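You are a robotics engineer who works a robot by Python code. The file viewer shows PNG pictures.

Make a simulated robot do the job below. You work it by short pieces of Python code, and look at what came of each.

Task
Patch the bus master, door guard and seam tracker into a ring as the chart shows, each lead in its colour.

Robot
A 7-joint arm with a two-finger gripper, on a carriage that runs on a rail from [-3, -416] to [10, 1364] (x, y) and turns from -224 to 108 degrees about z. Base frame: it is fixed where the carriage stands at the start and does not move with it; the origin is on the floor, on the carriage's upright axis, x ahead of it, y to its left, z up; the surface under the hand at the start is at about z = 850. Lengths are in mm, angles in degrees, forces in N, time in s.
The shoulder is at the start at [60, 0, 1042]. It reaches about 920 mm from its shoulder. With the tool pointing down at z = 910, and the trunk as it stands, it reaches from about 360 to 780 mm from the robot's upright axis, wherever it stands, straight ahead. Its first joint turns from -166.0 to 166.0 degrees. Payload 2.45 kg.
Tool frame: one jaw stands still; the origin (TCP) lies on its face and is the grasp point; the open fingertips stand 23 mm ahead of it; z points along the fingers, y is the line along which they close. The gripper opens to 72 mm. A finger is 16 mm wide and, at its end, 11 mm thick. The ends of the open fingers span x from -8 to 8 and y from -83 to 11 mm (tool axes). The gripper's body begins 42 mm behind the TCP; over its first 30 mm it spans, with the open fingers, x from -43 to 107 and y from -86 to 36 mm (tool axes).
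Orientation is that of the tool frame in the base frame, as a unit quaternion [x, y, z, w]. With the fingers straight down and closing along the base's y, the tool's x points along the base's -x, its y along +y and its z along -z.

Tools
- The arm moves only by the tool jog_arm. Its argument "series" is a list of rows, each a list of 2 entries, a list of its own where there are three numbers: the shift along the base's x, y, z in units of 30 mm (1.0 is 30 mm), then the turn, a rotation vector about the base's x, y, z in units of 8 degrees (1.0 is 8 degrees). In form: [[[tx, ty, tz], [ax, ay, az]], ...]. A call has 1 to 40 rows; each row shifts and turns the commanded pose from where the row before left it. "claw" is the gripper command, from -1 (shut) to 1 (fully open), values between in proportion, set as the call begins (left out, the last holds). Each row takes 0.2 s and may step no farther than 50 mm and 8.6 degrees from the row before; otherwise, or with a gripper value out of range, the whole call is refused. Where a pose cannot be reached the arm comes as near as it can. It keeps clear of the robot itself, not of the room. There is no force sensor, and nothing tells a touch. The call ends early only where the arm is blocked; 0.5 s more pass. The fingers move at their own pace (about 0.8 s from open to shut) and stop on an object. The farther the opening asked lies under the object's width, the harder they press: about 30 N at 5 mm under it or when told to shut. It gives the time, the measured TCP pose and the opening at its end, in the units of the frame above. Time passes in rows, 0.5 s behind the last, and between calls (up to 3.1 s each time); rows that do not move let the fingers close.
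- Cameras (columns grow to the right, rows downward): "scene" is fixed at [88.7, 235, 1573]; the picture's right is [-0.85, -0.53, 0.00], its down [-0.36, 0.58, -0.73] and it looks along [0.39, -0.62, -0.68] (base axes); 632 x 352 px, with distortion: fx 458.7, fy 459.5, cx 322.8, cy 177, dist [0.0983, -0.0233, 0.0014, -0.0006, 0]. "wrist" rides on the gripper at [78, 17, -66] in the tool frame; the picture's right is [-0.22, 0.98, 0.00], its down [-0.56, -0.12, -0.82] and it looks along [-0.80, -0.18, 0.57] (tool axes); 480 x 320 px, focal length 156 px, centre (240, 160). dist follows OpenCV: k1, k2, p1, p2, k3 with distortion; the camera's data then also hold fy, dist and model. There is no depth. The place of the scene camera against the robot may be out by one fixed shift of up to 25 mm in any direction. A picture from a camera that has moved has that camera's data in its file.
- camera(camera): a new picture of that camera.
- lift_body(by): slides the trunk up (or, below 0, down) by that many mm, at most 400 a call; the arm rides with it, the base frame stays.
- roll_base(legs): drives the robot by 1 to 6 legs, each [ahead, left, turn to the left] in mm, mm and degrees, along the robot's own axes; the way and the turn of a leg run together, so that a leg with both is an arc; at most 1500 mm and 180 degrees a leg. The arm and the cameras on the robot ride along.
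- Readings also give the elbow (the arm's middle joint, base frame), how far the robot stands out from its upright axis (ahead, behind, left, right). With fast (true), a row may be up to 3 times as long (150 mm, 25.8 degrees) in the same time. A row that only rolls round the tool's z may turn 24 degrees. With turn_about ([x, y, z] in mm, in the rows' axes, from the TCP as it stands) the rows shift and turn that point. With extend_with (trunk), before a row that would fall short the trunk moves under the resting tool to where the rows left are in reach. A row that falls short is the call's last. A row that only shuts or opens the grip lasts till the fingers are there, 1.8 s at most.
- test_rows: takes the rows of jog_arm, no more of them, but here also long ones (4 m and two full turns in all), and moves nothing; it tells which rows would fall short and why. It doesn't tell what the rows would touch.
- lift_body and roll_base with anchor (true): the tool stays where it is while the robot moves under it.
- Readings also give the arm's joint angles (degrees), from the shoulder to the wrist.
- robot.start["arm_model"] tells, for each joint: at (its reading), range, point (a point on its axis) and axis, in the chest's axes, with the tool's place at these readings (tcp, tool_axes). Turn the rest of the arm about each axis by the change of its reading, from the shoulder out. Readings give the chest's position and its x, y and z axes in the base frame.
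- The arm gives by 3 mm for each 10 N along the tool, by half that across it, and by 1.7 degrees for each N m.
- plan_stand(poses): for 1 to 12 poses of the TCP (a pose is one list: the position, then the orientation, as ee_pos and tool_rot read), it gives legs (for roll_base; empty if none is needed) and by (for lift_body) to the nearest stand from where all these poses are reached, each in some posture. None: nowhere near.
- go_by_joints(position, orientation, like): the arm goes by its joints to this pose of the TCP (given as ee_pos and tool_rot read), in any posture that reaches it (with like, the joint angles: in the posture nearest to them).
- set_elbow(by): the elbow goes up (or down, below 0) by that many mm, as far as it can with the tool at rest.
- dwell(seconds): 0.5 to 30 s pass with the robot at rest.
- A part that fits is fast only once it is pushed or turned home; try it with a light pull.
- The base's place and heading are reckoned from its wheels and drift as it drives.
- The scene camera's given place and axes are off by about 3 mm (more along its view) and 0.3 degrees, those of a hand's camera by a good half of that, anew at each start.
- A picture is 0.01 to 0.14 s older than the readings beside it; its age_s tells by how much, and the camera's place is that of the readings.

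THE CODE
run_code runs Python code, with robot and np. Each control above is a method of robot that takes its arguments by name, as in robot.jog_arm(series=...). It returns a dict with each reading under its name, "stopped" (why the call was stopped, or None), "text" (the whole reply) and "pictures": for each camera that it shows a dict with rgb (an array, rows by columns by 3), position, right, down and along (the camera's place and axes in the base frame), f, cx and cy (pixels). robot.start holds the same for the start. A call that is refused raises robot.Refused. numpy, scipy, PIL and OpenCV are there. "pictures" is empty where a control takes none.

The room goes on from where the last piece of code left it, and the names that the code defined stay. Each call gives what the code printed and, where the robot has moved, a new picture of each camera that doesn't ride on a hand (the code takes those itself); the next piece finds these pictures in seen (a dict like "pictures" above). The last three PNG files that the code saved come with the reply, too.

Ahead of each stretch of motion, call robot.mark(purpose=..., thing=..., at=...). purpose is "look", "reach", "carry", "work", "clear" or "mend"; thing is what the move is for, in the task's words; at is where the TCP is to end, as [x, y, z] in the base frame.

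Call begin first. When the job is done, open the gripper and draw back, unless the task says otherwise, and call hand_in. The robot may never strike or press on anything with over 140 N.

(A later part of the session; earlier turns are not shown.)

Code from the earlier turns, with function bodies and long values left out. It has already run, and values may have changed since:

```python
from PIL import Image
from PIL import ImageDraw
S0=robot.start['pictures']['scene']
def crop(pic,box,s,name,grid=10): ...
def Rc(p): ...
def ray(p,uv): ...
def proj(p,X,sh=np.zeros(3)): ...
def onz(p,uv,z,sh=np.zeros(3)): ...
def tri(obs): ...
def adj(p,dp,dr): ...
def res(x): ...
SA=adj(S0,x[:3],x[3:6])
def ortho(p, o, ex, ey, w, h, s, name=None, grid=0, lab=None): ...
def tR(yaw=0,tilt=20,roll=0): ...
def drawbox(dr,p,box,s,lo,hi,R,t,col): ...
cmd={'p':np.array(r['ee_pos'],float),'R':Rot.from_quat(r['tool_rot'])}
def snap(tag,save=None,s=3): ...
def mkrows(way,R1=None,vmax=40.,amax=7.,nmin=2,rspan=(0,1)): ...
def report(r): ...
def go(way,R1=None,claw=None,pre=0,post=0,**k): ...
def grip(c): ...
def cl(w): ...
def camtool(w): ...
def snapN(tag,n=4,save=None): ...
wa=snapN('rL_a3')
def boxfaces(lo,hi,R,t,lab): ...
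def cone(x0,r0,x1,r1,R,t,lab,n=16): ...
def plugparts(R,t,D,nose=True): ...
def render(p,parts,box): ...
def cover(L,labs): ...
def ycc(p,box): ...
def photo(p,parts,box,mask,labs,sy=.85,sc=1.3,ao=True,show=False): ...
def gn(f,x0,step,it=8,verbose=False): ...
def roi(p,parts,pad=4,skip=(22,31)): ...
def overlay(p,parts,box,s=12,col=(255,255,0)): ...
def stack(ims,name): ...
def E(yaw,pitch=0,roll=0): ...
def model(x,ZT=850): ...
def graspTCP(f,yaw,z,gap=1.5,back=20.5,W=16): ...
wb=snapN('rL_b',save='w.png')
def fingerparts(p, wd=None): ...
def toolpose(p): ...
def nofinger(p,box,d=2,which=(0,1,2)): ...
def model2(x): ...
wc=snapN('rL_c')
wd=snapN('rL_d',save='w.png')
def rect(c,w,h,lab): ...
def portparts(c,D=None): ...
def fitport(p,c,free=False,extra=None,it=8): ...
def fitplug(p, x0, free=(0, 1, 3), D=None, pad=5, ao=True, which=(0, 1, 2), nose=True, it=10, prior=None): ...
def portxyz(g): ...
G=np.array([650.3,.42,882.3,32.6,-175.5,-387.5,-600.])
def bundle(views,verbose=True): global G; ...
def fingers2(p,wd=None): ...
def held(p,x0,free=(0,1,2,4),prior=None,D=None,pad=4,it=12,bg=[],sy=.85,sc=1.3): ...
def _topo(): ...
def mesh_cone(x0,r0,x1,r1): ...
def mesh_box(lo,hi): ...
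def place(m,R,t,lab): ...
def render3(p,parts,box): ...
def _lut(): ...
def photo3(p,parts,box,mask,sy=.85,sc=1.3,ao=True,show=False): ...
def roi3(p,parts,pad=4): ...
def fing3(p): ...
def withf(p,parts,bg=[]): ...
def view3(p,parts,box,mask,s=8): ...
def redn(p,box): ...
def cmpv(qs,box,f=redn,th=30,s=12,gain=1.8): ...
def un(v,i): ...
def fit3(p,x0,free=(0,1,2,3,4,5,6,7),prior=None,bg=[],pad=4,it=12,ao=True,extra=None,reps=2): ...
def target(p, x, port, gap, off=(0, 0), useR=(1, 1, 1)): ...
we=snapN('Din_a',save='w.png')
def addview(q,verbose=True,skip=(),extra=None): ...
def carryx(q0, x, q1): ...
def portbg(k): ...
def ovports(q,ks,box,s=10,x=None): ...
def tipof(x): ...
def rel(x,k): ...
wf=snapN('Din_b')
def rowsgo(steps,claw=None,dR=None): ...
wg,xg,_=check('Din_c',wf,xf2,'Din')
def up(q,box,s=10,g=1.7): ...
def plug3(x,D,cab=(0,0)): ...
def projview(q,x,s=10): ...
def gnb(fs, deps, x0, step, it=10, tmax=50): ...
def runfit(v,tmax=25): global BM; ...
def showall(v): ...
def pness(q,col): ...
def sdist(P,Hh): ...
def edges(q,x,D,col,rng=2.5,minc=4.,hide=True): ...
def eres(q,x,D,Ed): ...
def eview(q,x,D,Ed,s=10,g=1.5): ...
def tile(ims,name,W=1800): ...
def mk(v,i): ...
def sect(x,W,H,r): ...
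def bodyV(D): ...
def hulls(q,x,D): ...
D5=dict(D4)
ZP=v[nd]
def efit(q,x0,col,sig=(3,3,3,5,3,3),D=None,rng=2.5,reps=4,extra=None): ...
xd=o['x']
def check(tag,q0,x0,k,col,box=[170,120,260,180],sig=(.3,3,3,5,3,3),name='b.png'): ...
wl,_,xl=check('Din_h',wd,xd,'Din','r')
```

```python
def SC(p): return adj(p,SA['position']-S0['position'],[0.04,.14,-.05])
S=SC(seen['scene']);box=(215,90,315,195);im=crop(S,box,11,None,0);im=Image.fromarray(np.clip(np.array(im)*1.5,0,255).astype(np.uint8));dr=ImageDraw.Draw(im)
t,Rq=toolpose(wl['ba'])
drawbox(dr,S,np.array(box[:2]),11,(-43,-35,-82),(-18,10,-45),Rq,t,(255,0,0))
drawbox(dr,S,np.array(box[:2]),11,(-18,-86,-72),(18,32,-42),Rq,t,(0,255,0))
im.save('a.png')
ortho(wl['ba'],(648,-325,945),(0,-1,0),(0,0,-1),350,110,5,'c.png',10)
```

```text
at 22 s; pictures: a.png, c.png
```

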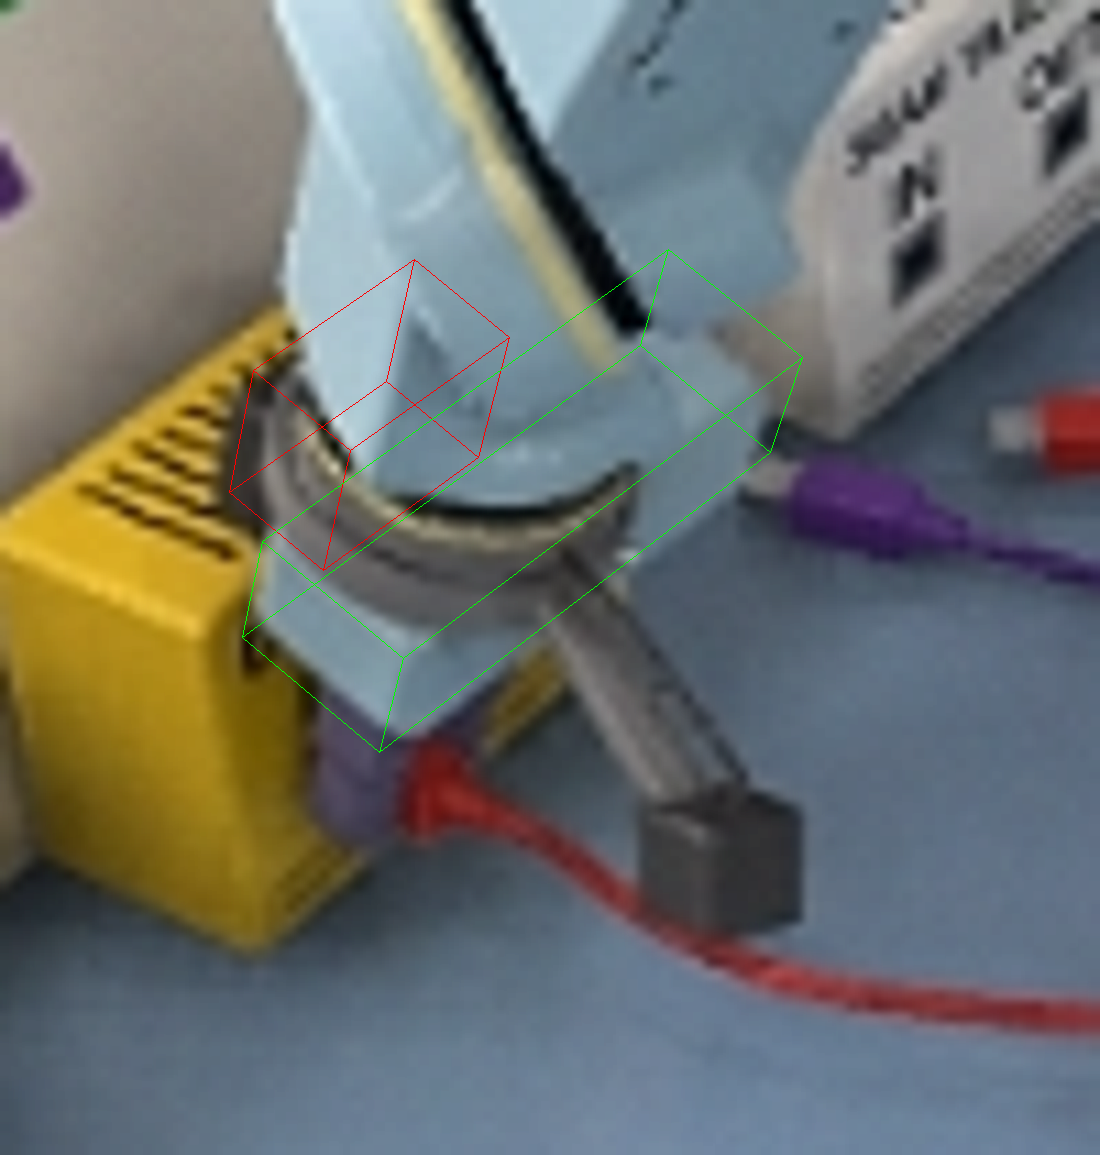

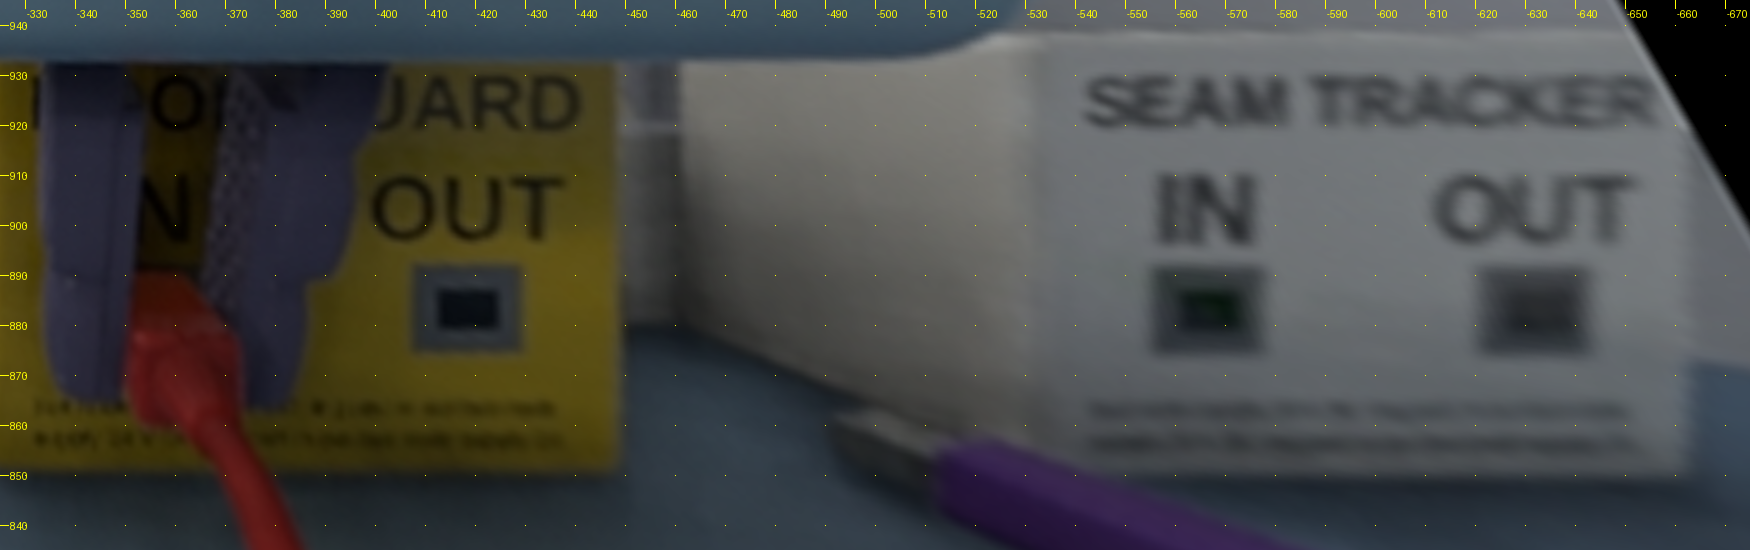

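```python
def release(w=30):
    c=cmd['p'].copy();robot.mark(purpose='clear',thing='plugged lead',at=list(map(float,c+[-6,3,28])))
    return grip(cl(w))
release()
wm=snapN('Din_rel');addview(wm,False,skip=('Din',))
o=efit(wm['ba'],xl,'r',sig=(.3,3,3,5,3,3));print('released',o['x'],rel(o['x'],'Din'),toolpose(wm['ba'])[0]-toolpose(wl['ba'])[0]);im0=o['im']
g=graspTCP([641.5,-506],9,899,gap=2,back=28);print(g)
c=cmd['p'].copy()
robot.mark(purpose='reach',thing='purple lead, right plug',at=[616.,-502.,875.])
r=go([c+[-1,2.5,8],c+[-8,2,30],[608,-430,935],g+[-2,3,14],g],tR(9,23),vmax=30,rspan=(.15,.9))
print(r['joint angles'],r['elbow'])
pa=snapN('pR_a',save='w.png');addview(pa,skip=('Din',))
o=efit(pa['ba'],[641.5,-506,ZP,9,0,0],'p',sig=(3,3,.2,5,1,1));print(o['x'],o['sd'],o['rms']);xp=o['x']
tile([im0,o['im']],'a.png')
```

```text
t 22.6 pos [626.7, -343.9, 903.8] err [2.156 0.088 0.191] rerr [-0.135 -0.051  0.035] w 29.6 stop None
released [ 647.984 -353.64   884.396   -1.301   -2.308   -1.886] [11.416  0.309  1.942] [-0.55   0.801  0.014]
[ 612.28  -500.503  899.   ]
t 25.1 pos [612.8, -500.0, 898.1] err [ 0.52   0.503 -0.9  ] rerr [-0.125  0.077 -0.36 ] w 29.6 stop None
[23.7, 42.7, 6.1, 103.7, 21.7, 17.4, -57.2] [339.4, -457.2, 1316.0]
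Dout [ 0.     1.335 -0.205] 1.58 1.0
Sin [0.    1.109 0.009] 1.84 0.48
Sout [ 0.     0.692 -0.097] 1.41 1.0
cost 23.31760270426134 111 G [ 647.94     0.242  883.093   32.177 -176.056 -386.202 -597.415] 
sd [1.07  0.129 1.208 0.122 1.202 1.083 1.111] ext [-0.276  0.13   0.365  0.039  0.025  0.004] 
plugs [[ 495.281 -228.815  856.18 ]] [1.641 1.111 1.519]
Din_e d [-0.347  0.121 -0.103  0.03   0.011  0.019] true-read [-0.019 -0.943 -0.941] true-cmd [-1.463  0.745  1.05 ]
Din_f d [-0.218  0.544  0.114 -0.017 -0.     0.007] true-read [-0.033  0.951 -0.398] true-cmd [-5.577  0.538  0.093]
Din_g d [ 0.454 -0.221 -0.471 -0.036  0.009  0.056] true-read [ 0.867  0.272 -0.011] true-cmd [-7.077  0.359 -0.02 ]
Din_h d [-0.356  0.239  0.251 -0.002 -0.003  0.017] true-read [0.831 0.291 0.063] true-cmd [ 1.987  0.179 -0.346]
Din_rel d [-0.019  0.027  0.04   0.047 -0.001 -0.053] true-read [-0.719  0.892 -0.524] true-cmd [ 1.437  0.979 -0.333]
pR_a d [-0.165 -0.548  0.154  0.02  -0.005 -0.011] true-read [-0.402 -1.146  0.245] true-cmd [ 0.118 -0.643 -0.655]
[ 640.584 -505.882  855.764   10.436   -1.739   -0.083] [0.41  0.127 0.177 0.417 0.72  0.777] 0.26596560293627675
at 25 s; pictures: scene, w.png, a.png
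```

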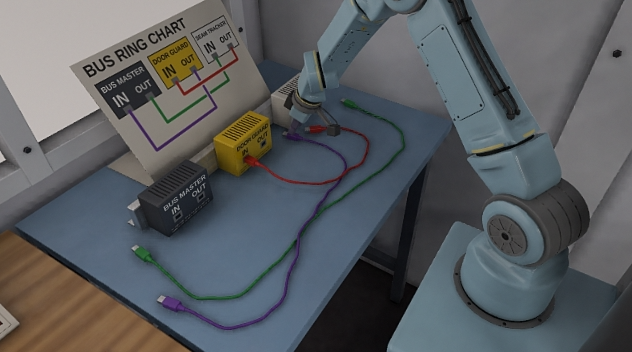

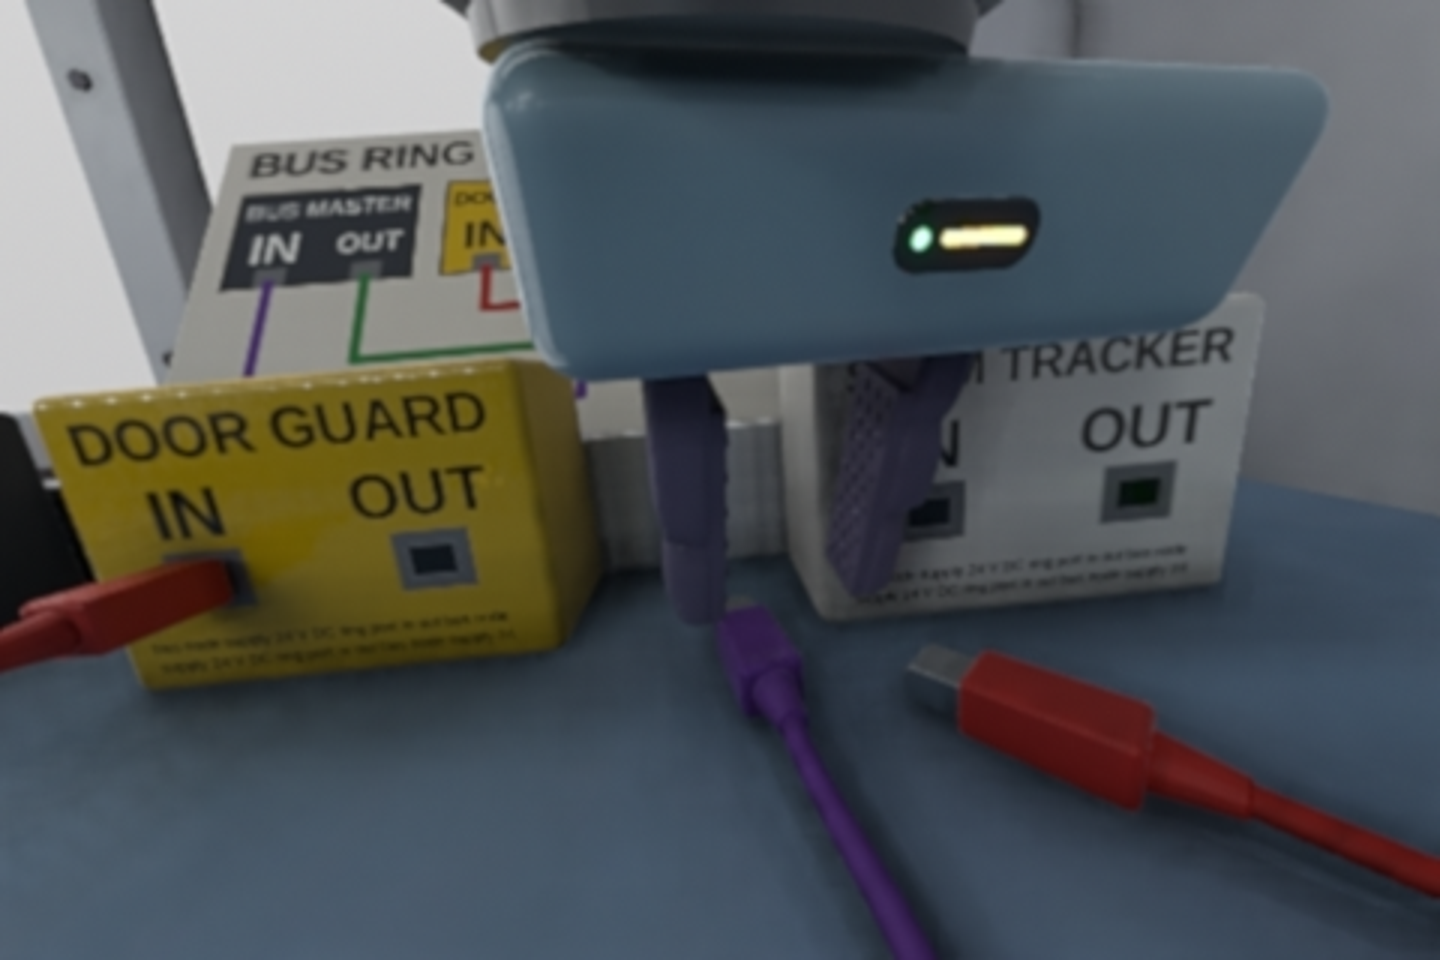

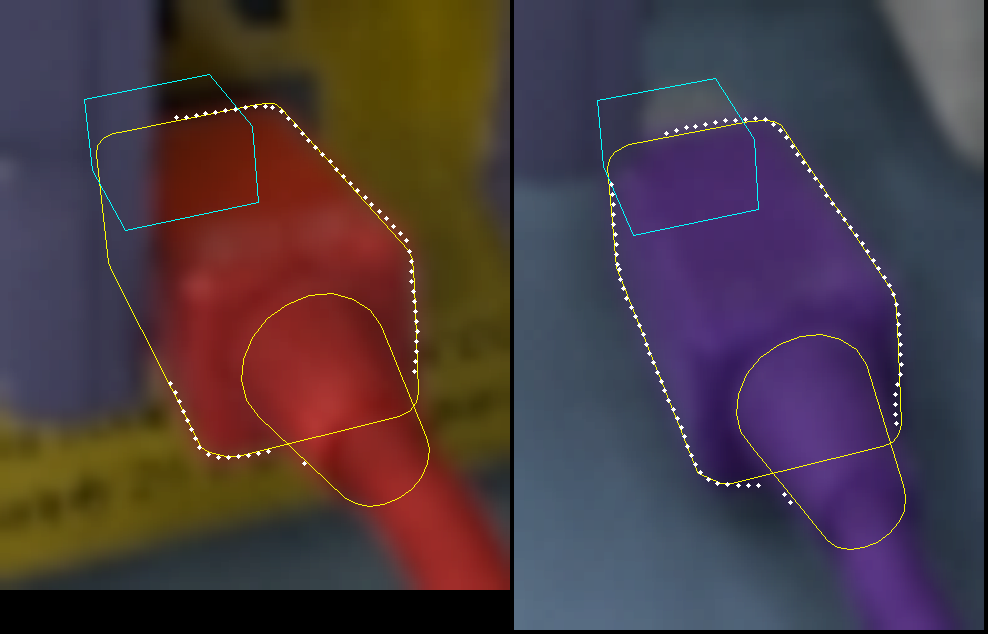

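```python
P=portxyz(G)['Din']
o=efit(pa['ba'],np.r_[P+[-.5,0,1],0,-2,0],'r',sig=(3,3,3,2,3,2));print(o['x'],o['x'][:3]-P,o['sd'],o['rms'])
o2=efit(pa['ba'],[605.8,-554.4,ZP,36,0,0],'r',sig=(3,3,.3,5,1,1),rng=4);print(o2['x'],o2['sd'],o2['rms'])
tile([up(pa,(385,95,480,145),12,1.6),o['im'],up(pa,(55,40,185,115),9,1.6),o2['im']],'a.png',2000)
```

```text
[ 641.41  -359.854  885.555   -3.634    2.65     0.395] [-6.724 -5.829  2.462] [0.722 0.722 0.224 1.147 0.342 0.696] 0.34407458325637835
[ 602.918 -553.407  856.935   39.102    1.366   -0.235] [0.188 0.189 0.197 0.688 0.504 0.657] 0.27929628227534725
at 25 s; pictures: none, as the robot has not moved
```

```python
tile([up(pa,(385,95,480,145),14,1.6),o['im']],'a.png',1500)
tile([up(pa,(55,40,185,115),10,1.6),o2['im']],'b.png',1500)
```

```text
at 25 s; pictures: a.png, b.png
```

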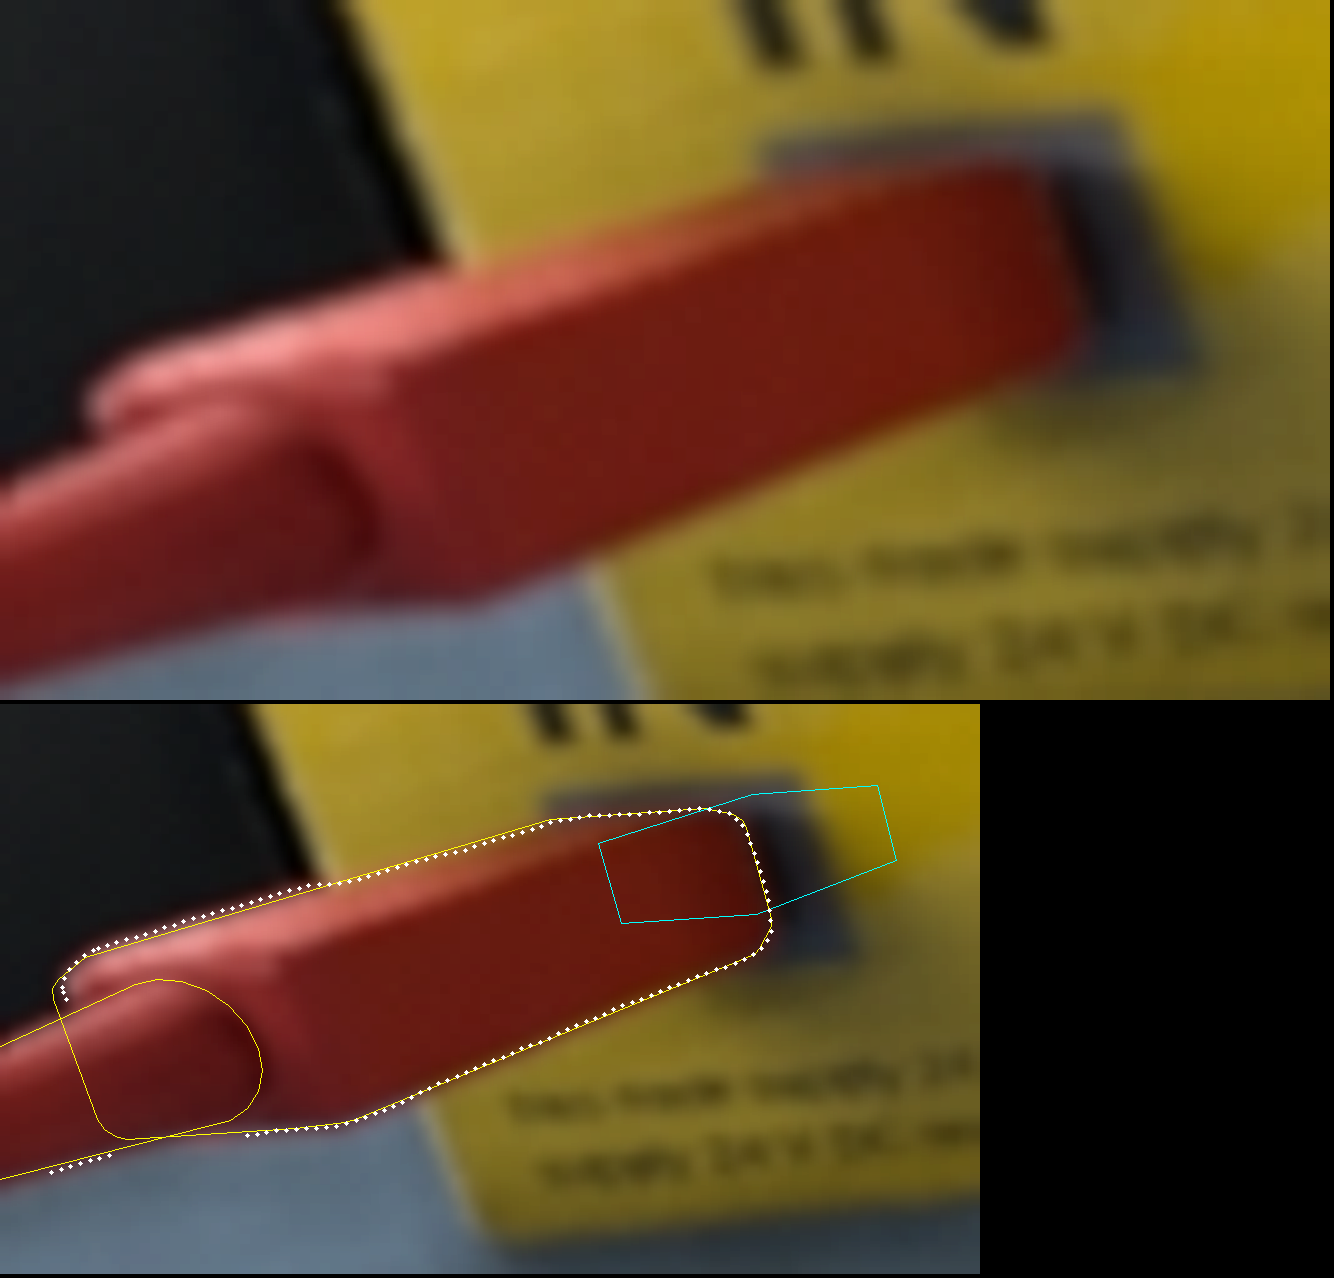

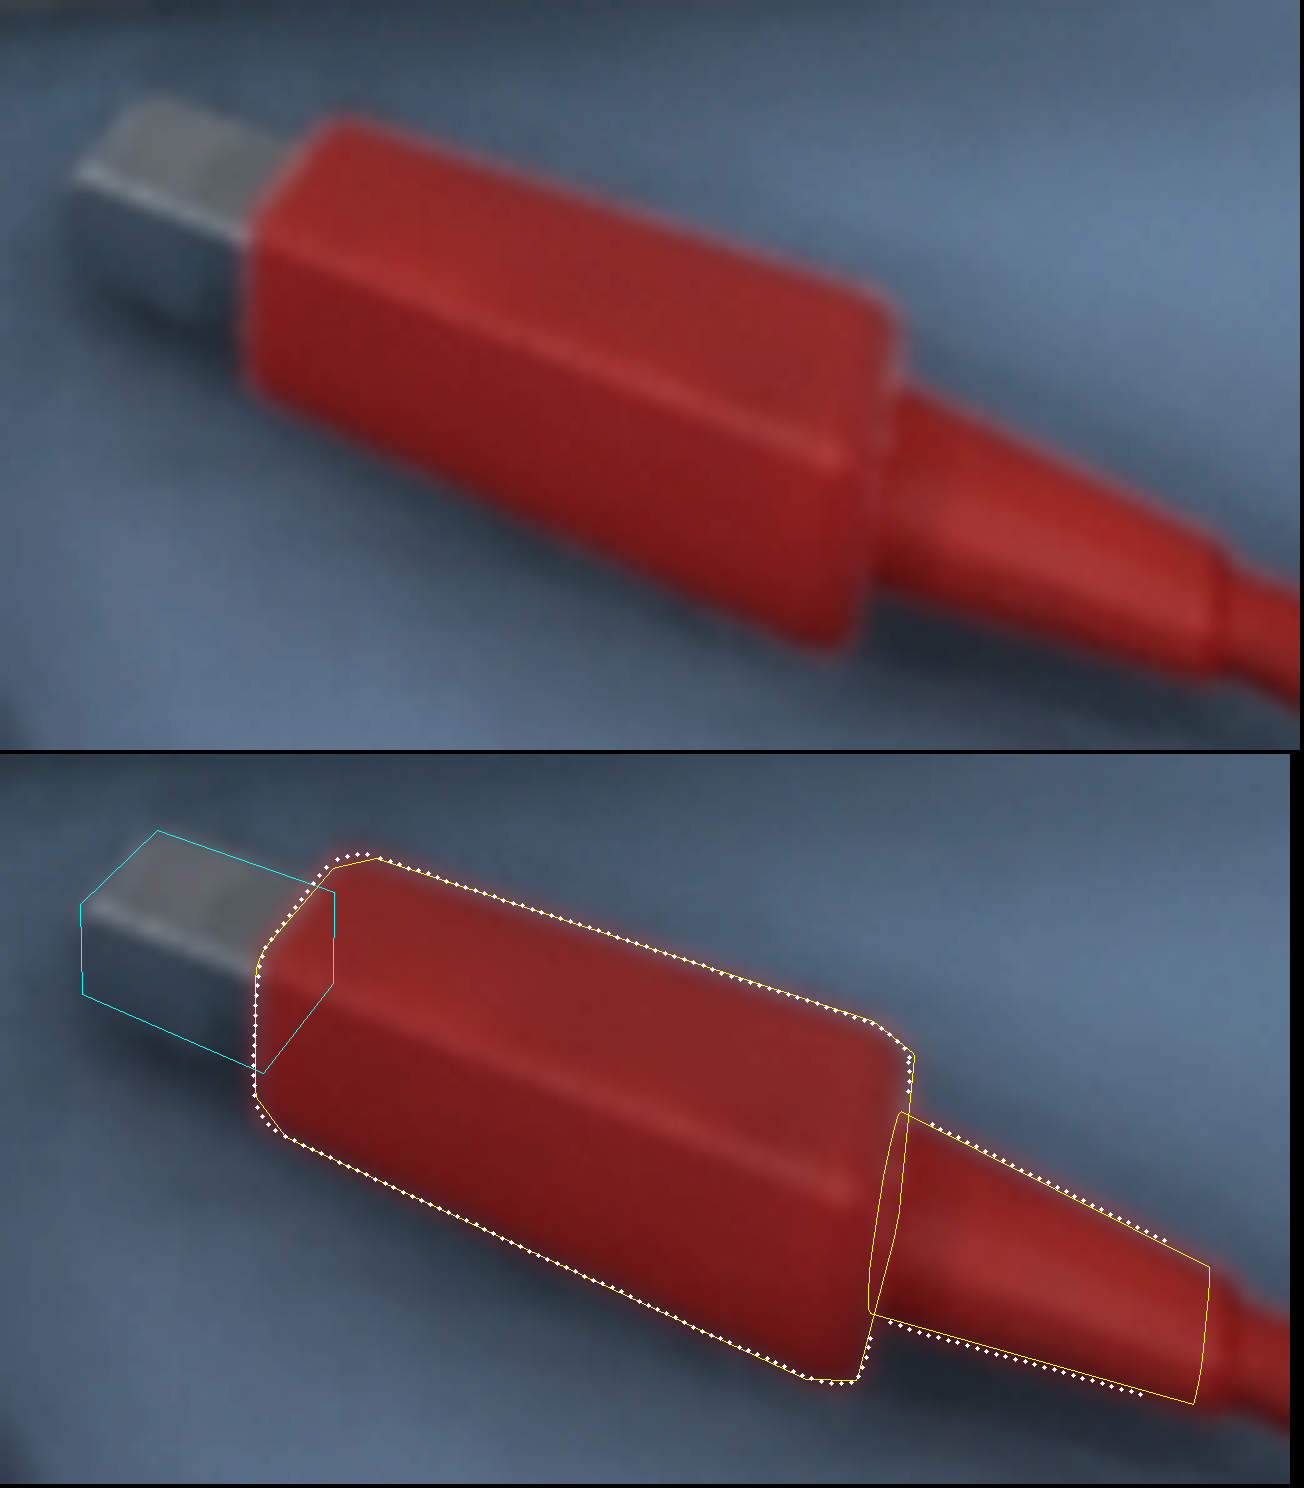

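```python
def jointfit(OBJ,D0,kk,reps=4,show=None):
    # OBJ: list of (name,col,x0,flat,[views]); flat ones share z and lie level
    nd=len(kk);v=[D0[k] for k in kk]+[ZP];idx=[];items=[]
    for nm,col,x0,flat,vs in OBJ:
        i0=len(v);v+=list(x0[:6]);idx.append(i0)
        for q in vs: items.append((i0,flat,col,q,len(v),nm));v+=[0,0,0]
    v=np.array(v,float);v0=v.copy()
    def mk(v,it):
        i0,flat,col,q,j,nm=it;D=dict(D0);D.update(zip(kk,v[:nd]));x=v[i0:i0+6].copy();x[:3]+=v[j:j+3];return q['ba'],x,D
    def pri(v):
        r=[(v[:nd]-v0[:nd])/1.]+[v[it[4]:it[4]+3]/.15 for it in items]
        for i0,o in zip(idx,OBJ): r.append(np.r_[(v[i0+2]-v[nd])/.05,v[i0+4:i0+6]/.1] if o[3] else v[i0+3:i0+6]/[3,3,2])
        return np.concatenate(r)
    for rep in range(reps):
        ED=[edges(*mk(v,it),it[2],rng=3 if rep<2 else 1.8) for it in items]
        fs=[(lambda v,it=it,Ed=Ed:(lambda r:r/np.sqrt(1+(r/.7)**2))(eres(*mk(v,it),Ed))/.5) for it,Ed in zip(items,ED)]+[pri]
        deps=[list(range(nd))+list(range(it[0],it[0]+6))+list(range(it[4],it[4]+3)) for it in items]+[range(len(v))]
        v,rms,_=gnb(fs,deps,v,np.ones(len(v))*.05,it=6)
    D=dict(D0);D.update(zip(kk,map(float,v[:nd])));print({k:round(D[k],2) for k in kk},'z',v[nd],rms)
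    X={o[0]:v[i:i+6] for o,i in zip(OBJ,idx)}
    for k,x in X.items():print(k,x)
    if show: tile([eview(*mk(v,it),Ed,7) for it,Ed in zip(items,ED) if it[5] in show],'a.png',1700)
    return D,v[nd],X
kk=['L','W','H','r1','r0','rr','sb','cb','sf','cf'];D5['cl']=12
OBJ=[('rL','r',[516,-225,ZP,11,0,0],1,[wa,wb,wc]),('pL','p',[546.4,-4.6,ZP,9,0,0],1,[wa,wb,wc]),('pR','p',[641,-506,ZP,10,0,0],1,[wa,wc,we,wg,wl,pa]),('rR','r',[604.5,-554,ZP,38,0,0],1,[we,wf,pa]),('in','r',[646,-354,884,0,-2,0],0,[wm,pa])]
D6,zp,X=jointfit(OBJ,D5,kk,show=('in','rR','pR'))
print(X['in'][:3]-portxyz(G)['Din'])
```

```text
{'L': 29.54, 'W': 15.4, 'H': 12.58, 'r1': 5.29, 'r0': 3.04, 'rr': 0.67, 'sb': 0.6, 'cb': 1.89, 'sf': 1.05, 'cf': 1.71} z 855.667242175718 [0.49, 0.54, 0.73, 0.44, 0.45, 0.41, 0.53, 0.48, 0.43, 0.33, 0.34, 0.46, 0.41, 0.32, 0.33, 0.66, 0.6, 0.61]
rL [ 516.26  -224.701  855.654   11.405    0.098    0.036]
pL [546.896  -3.956 855.654   8.849  -0.038  -0.006]
pR [ 641.186 -505.845  855.649   10.351   -0.002    0.092]
rR [ 604.805 -553.924  855.712   40.61     0.018   -0.067]
in [ 646.762 -354.261  883.876   -4.118    1.725    0.99 ]
[-1.373 -0.236  0.782]
at 25 s; pictures: a.png
```

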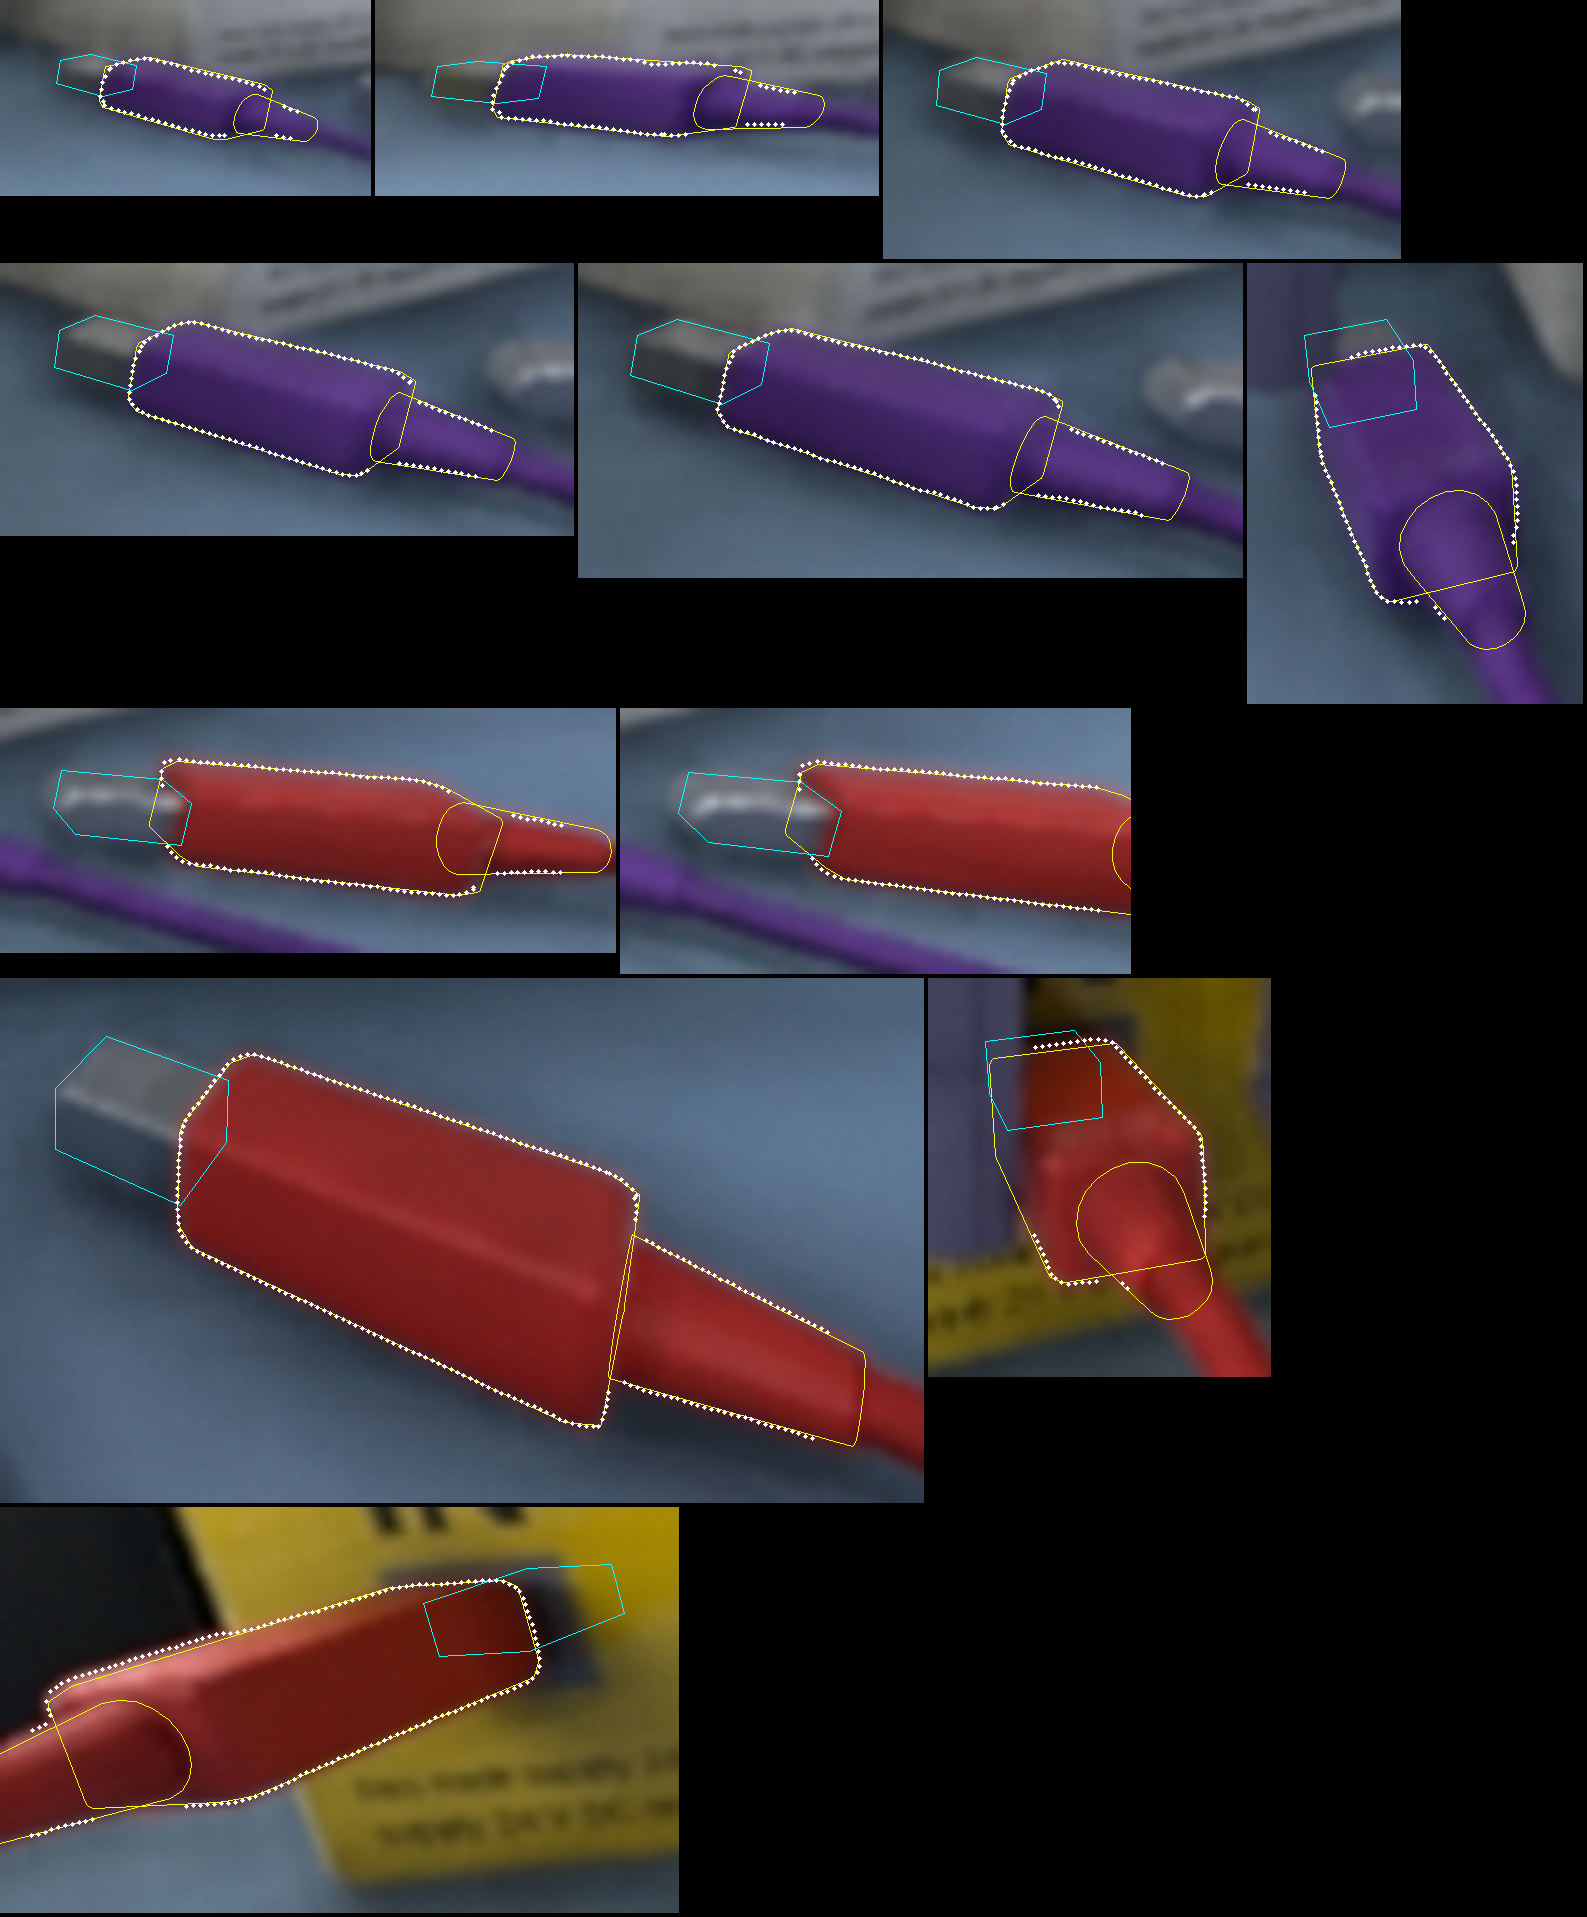

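```python
P=portxyz(G)['Din']
for dy in(0,.5):
    o=efit(pa['ba'],np.r_[P+[-1,dy,.5],0,0,0],'r',D=D6,sig=(3,.05,3,5,5,3));print(o['x'],o['x'][:3]-P,o['sd'],o['rms'])
o1=efit(pa['ba'],np.r_[P+[-1,0,.5],0,0,0],'r',D=D6,sig=(5,5,3,5,5,3));print(o1['x'],o1['x'][:3]-P,o1['sd'],o1['rms'])
for q in(wl,wm):
  for s in(.05,3):
    o2=efit(q['ba'],np.r_[P+[-1.3,0,.5],0,0,0],'r',D=D6,sig=(s,3,3,5,5,3));print(q['tag'],o2['x'],o2['x'][:3]-P,o2['rms'])
S=SC(seen['scene'])
tile([o['im'],np.clip(np.array(crop(S,(230,140,290,180),16,None,0))*1.5,0,255).astype(np.uint8)],'a.png',1700)
```

```text
[ 647.479 -354.034  883.769   -6.967    1.231    2.005] [-0.655 -0.009  0.676] [0.228 0.05  0.087 1.256 0.341 0.523] 0.42759304901314155
[ 648.002 -353.534  883.62    -7.197    1.093    2.19 ] [-0.132  0.491  0.527] [0.231 0.05  0.087 1.274 0.346 0.527] 0.4505694554342961
[ 642.737 -358.811  885.145   -4.601    2.717    0.288] [-5.397 -4.786  2.052] [1.099 1.066 0.329 1.414 0.398 0.774] 0.3000382928058237
Din_h [ 646.834 -353.067  885.287   -1.835    2.005    0.461] [-1.3    0.958  2.193] 0.16584494217723003
Din_h [ 646.74  -353.032  885.32    -1.846    2.07     0.44 ] [-1.395  0.993  2.227] 0.16486604336707913
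Din_rel [ 646.838 -353.065  884.649   -1.593   -0.115   -1.496] [-1.297  0.96   1.556] 0.16335286777612923
Din_rel [ 647.747 -353.415  884.323   -1.482   -0.818   -1.165] [-0.388  0.61   1.23 ] 0.1410624697289165
at 25 s; pictures: a.png
```

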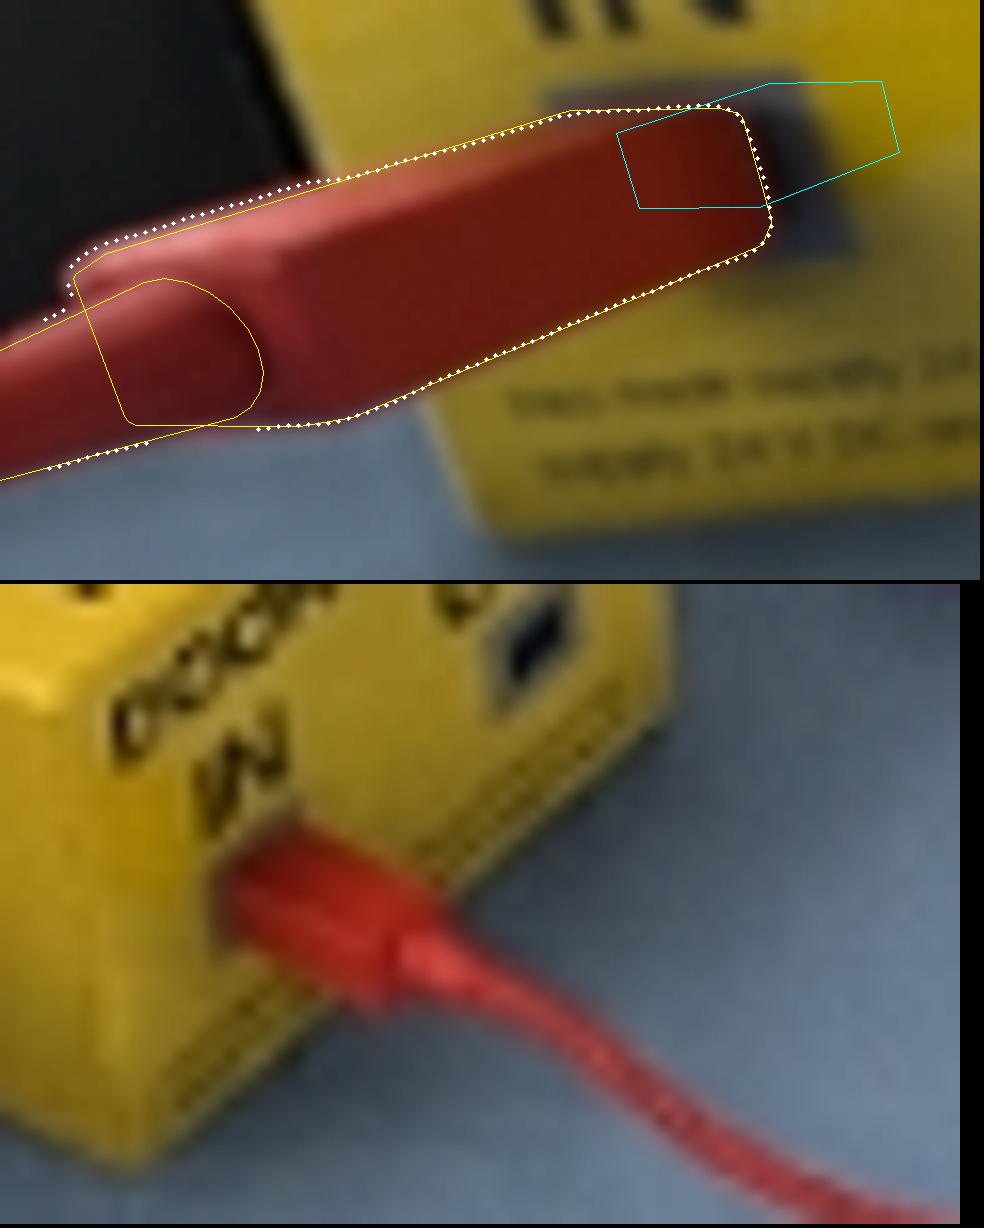

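```python
D5=D6;ZP=zp
def pick(q,x,tilt,back,col,tag,z=875.3,gap=1.1,name='purple plug'):
    g=graspTCP(x[:2],x[3],z,gap=gap,back=back,W=16.3);g1=graspTCP(x[:2],x[3],z+7,gap=gap+.9,back=back+1,W=16.3)
    robot.mark(purpose='reach',thing=name,at=list(map(float,g)))
    r=go([g1,g],tR(x[3],tilt),vmax=10,rspan=(0,.6))
    q1=snapN(tag+'_c');addview(q1,False,skip=DONE)
    o=efit(q1['ba'],x,col,sig=(2,2,.1,3,.5,.5));t,Rq=toolpose(q1['ba'])
    print('true-cmd',t-q1['cp'],'plug',o['x'],'in tool',Rq.inv().apply(o['x'][:3]-E(*o['x'][3:6]).apply([15,0,0])-t),list(q1['ports']))
    return q1,o
def shut(q1,o,col,tag):
    r=grip(-1)
    q2=snapN(tag+'_d');addview(q2,False,skip=DONE)
    o2=efit(q2['ba'],o['x'],col,sig=(2,2,.1,4,1.5,1.5));t,Rq=toolpose(q2['ba'])
    print('held',o2['x'],round(o2['rms'],2),'in tool',Rq.inv().apply(o2['x'][:3]-E(*o2['x'][3:6]).apply([15,0,0])-t),'tool yaw',(Rq*tR().inv()).as_euler('ZYX',degrees=True))
    tile([o['im'],o2['im'],up(q2,(170,90,280,180),6)],'a.png',1700);return q2,o2['x']
DONE=['Din']
pb,o=pick(pa,X['pR'],23,24.5,'p','pR',name='purple lead, right plug')
tile([o['im'],up(pb,(120,70,330,200),6)],'a.png',1800)
```

```text
t 26.4 pos [615.5, -503.3, 875.4] err [ 0.077 -2.153  0.1  ] rerr [ 0.038  0.203 -0.275] w 29.6 stop None
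true-cmd [-0.718 -1.538  0.263] plug [ 641.332 -507.61   855.702    9.326   -0.402    0.084] in tool [-1.807 -9.362 22.398] ['Dout', 'Sout']
at 26 s; pictures: scene, a.png
```

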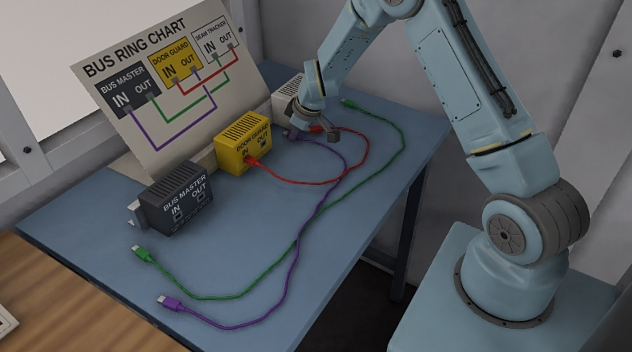

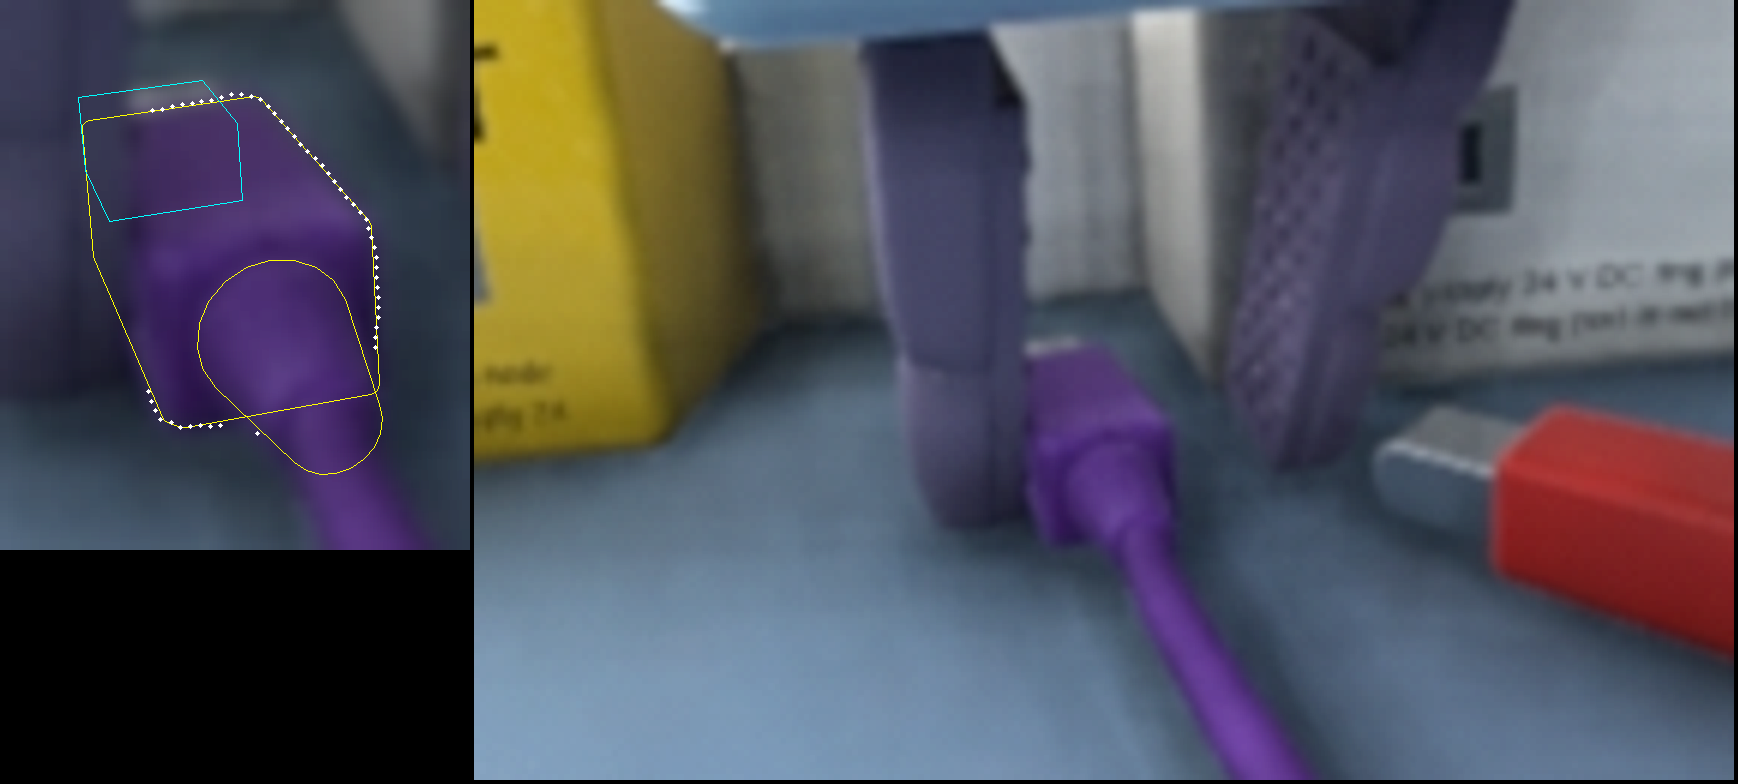

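```python
def shut(q1,o,col,tag,dz=0,dy=0):
    r=rowsgo([(0,dy,dz),(0,0,0),(0,0,0)],claw=-1) if dz or dy else grip(-1)
    q2=snapN(tag+'_d');addview(q2,False,skip=DONE)
    o2=efit(q2['ba'],o['x'],col,sig=(2,2,.1,4,1.5,1.5));t,Rq=toolpose(q2['ba'])
    print('true-cmd',t-q2['cp'],'held',o2['x'],round(o2['rms'],2),'in tool',Rq.inv().apply(o2['x'][:3]-E(*o2['x'][3:6]).apply([15,0,0])-t),'tool yaw',(Rq*tR().inv()).as_euler('ZYX',degrees=True))
    tile([o['im'],o2['im'],up(q2,(170,90,280,180),6)],'a.png',1700);return q2,o2['x']
pc,xpc=shut(pb,o,'p','pR',dz=-1.2)
```

```text
t 27.0 pos [615.9, -502.3, 874.2] err [ 0.477 -1.153  0.1  ] rerr [-0.073  0.193 -0.298] w 14.9 stop None
true-cmd [-0.048 -1.192  0.656] held [ 642.322 -505.943  855.747   11.018   -2.459    0.538] 0.23 in tool [-2.462 -8.571 22.322] tool yaw [10.24  -2.717  0.09 ]
at 27 s; pictures: scene, a.png
```

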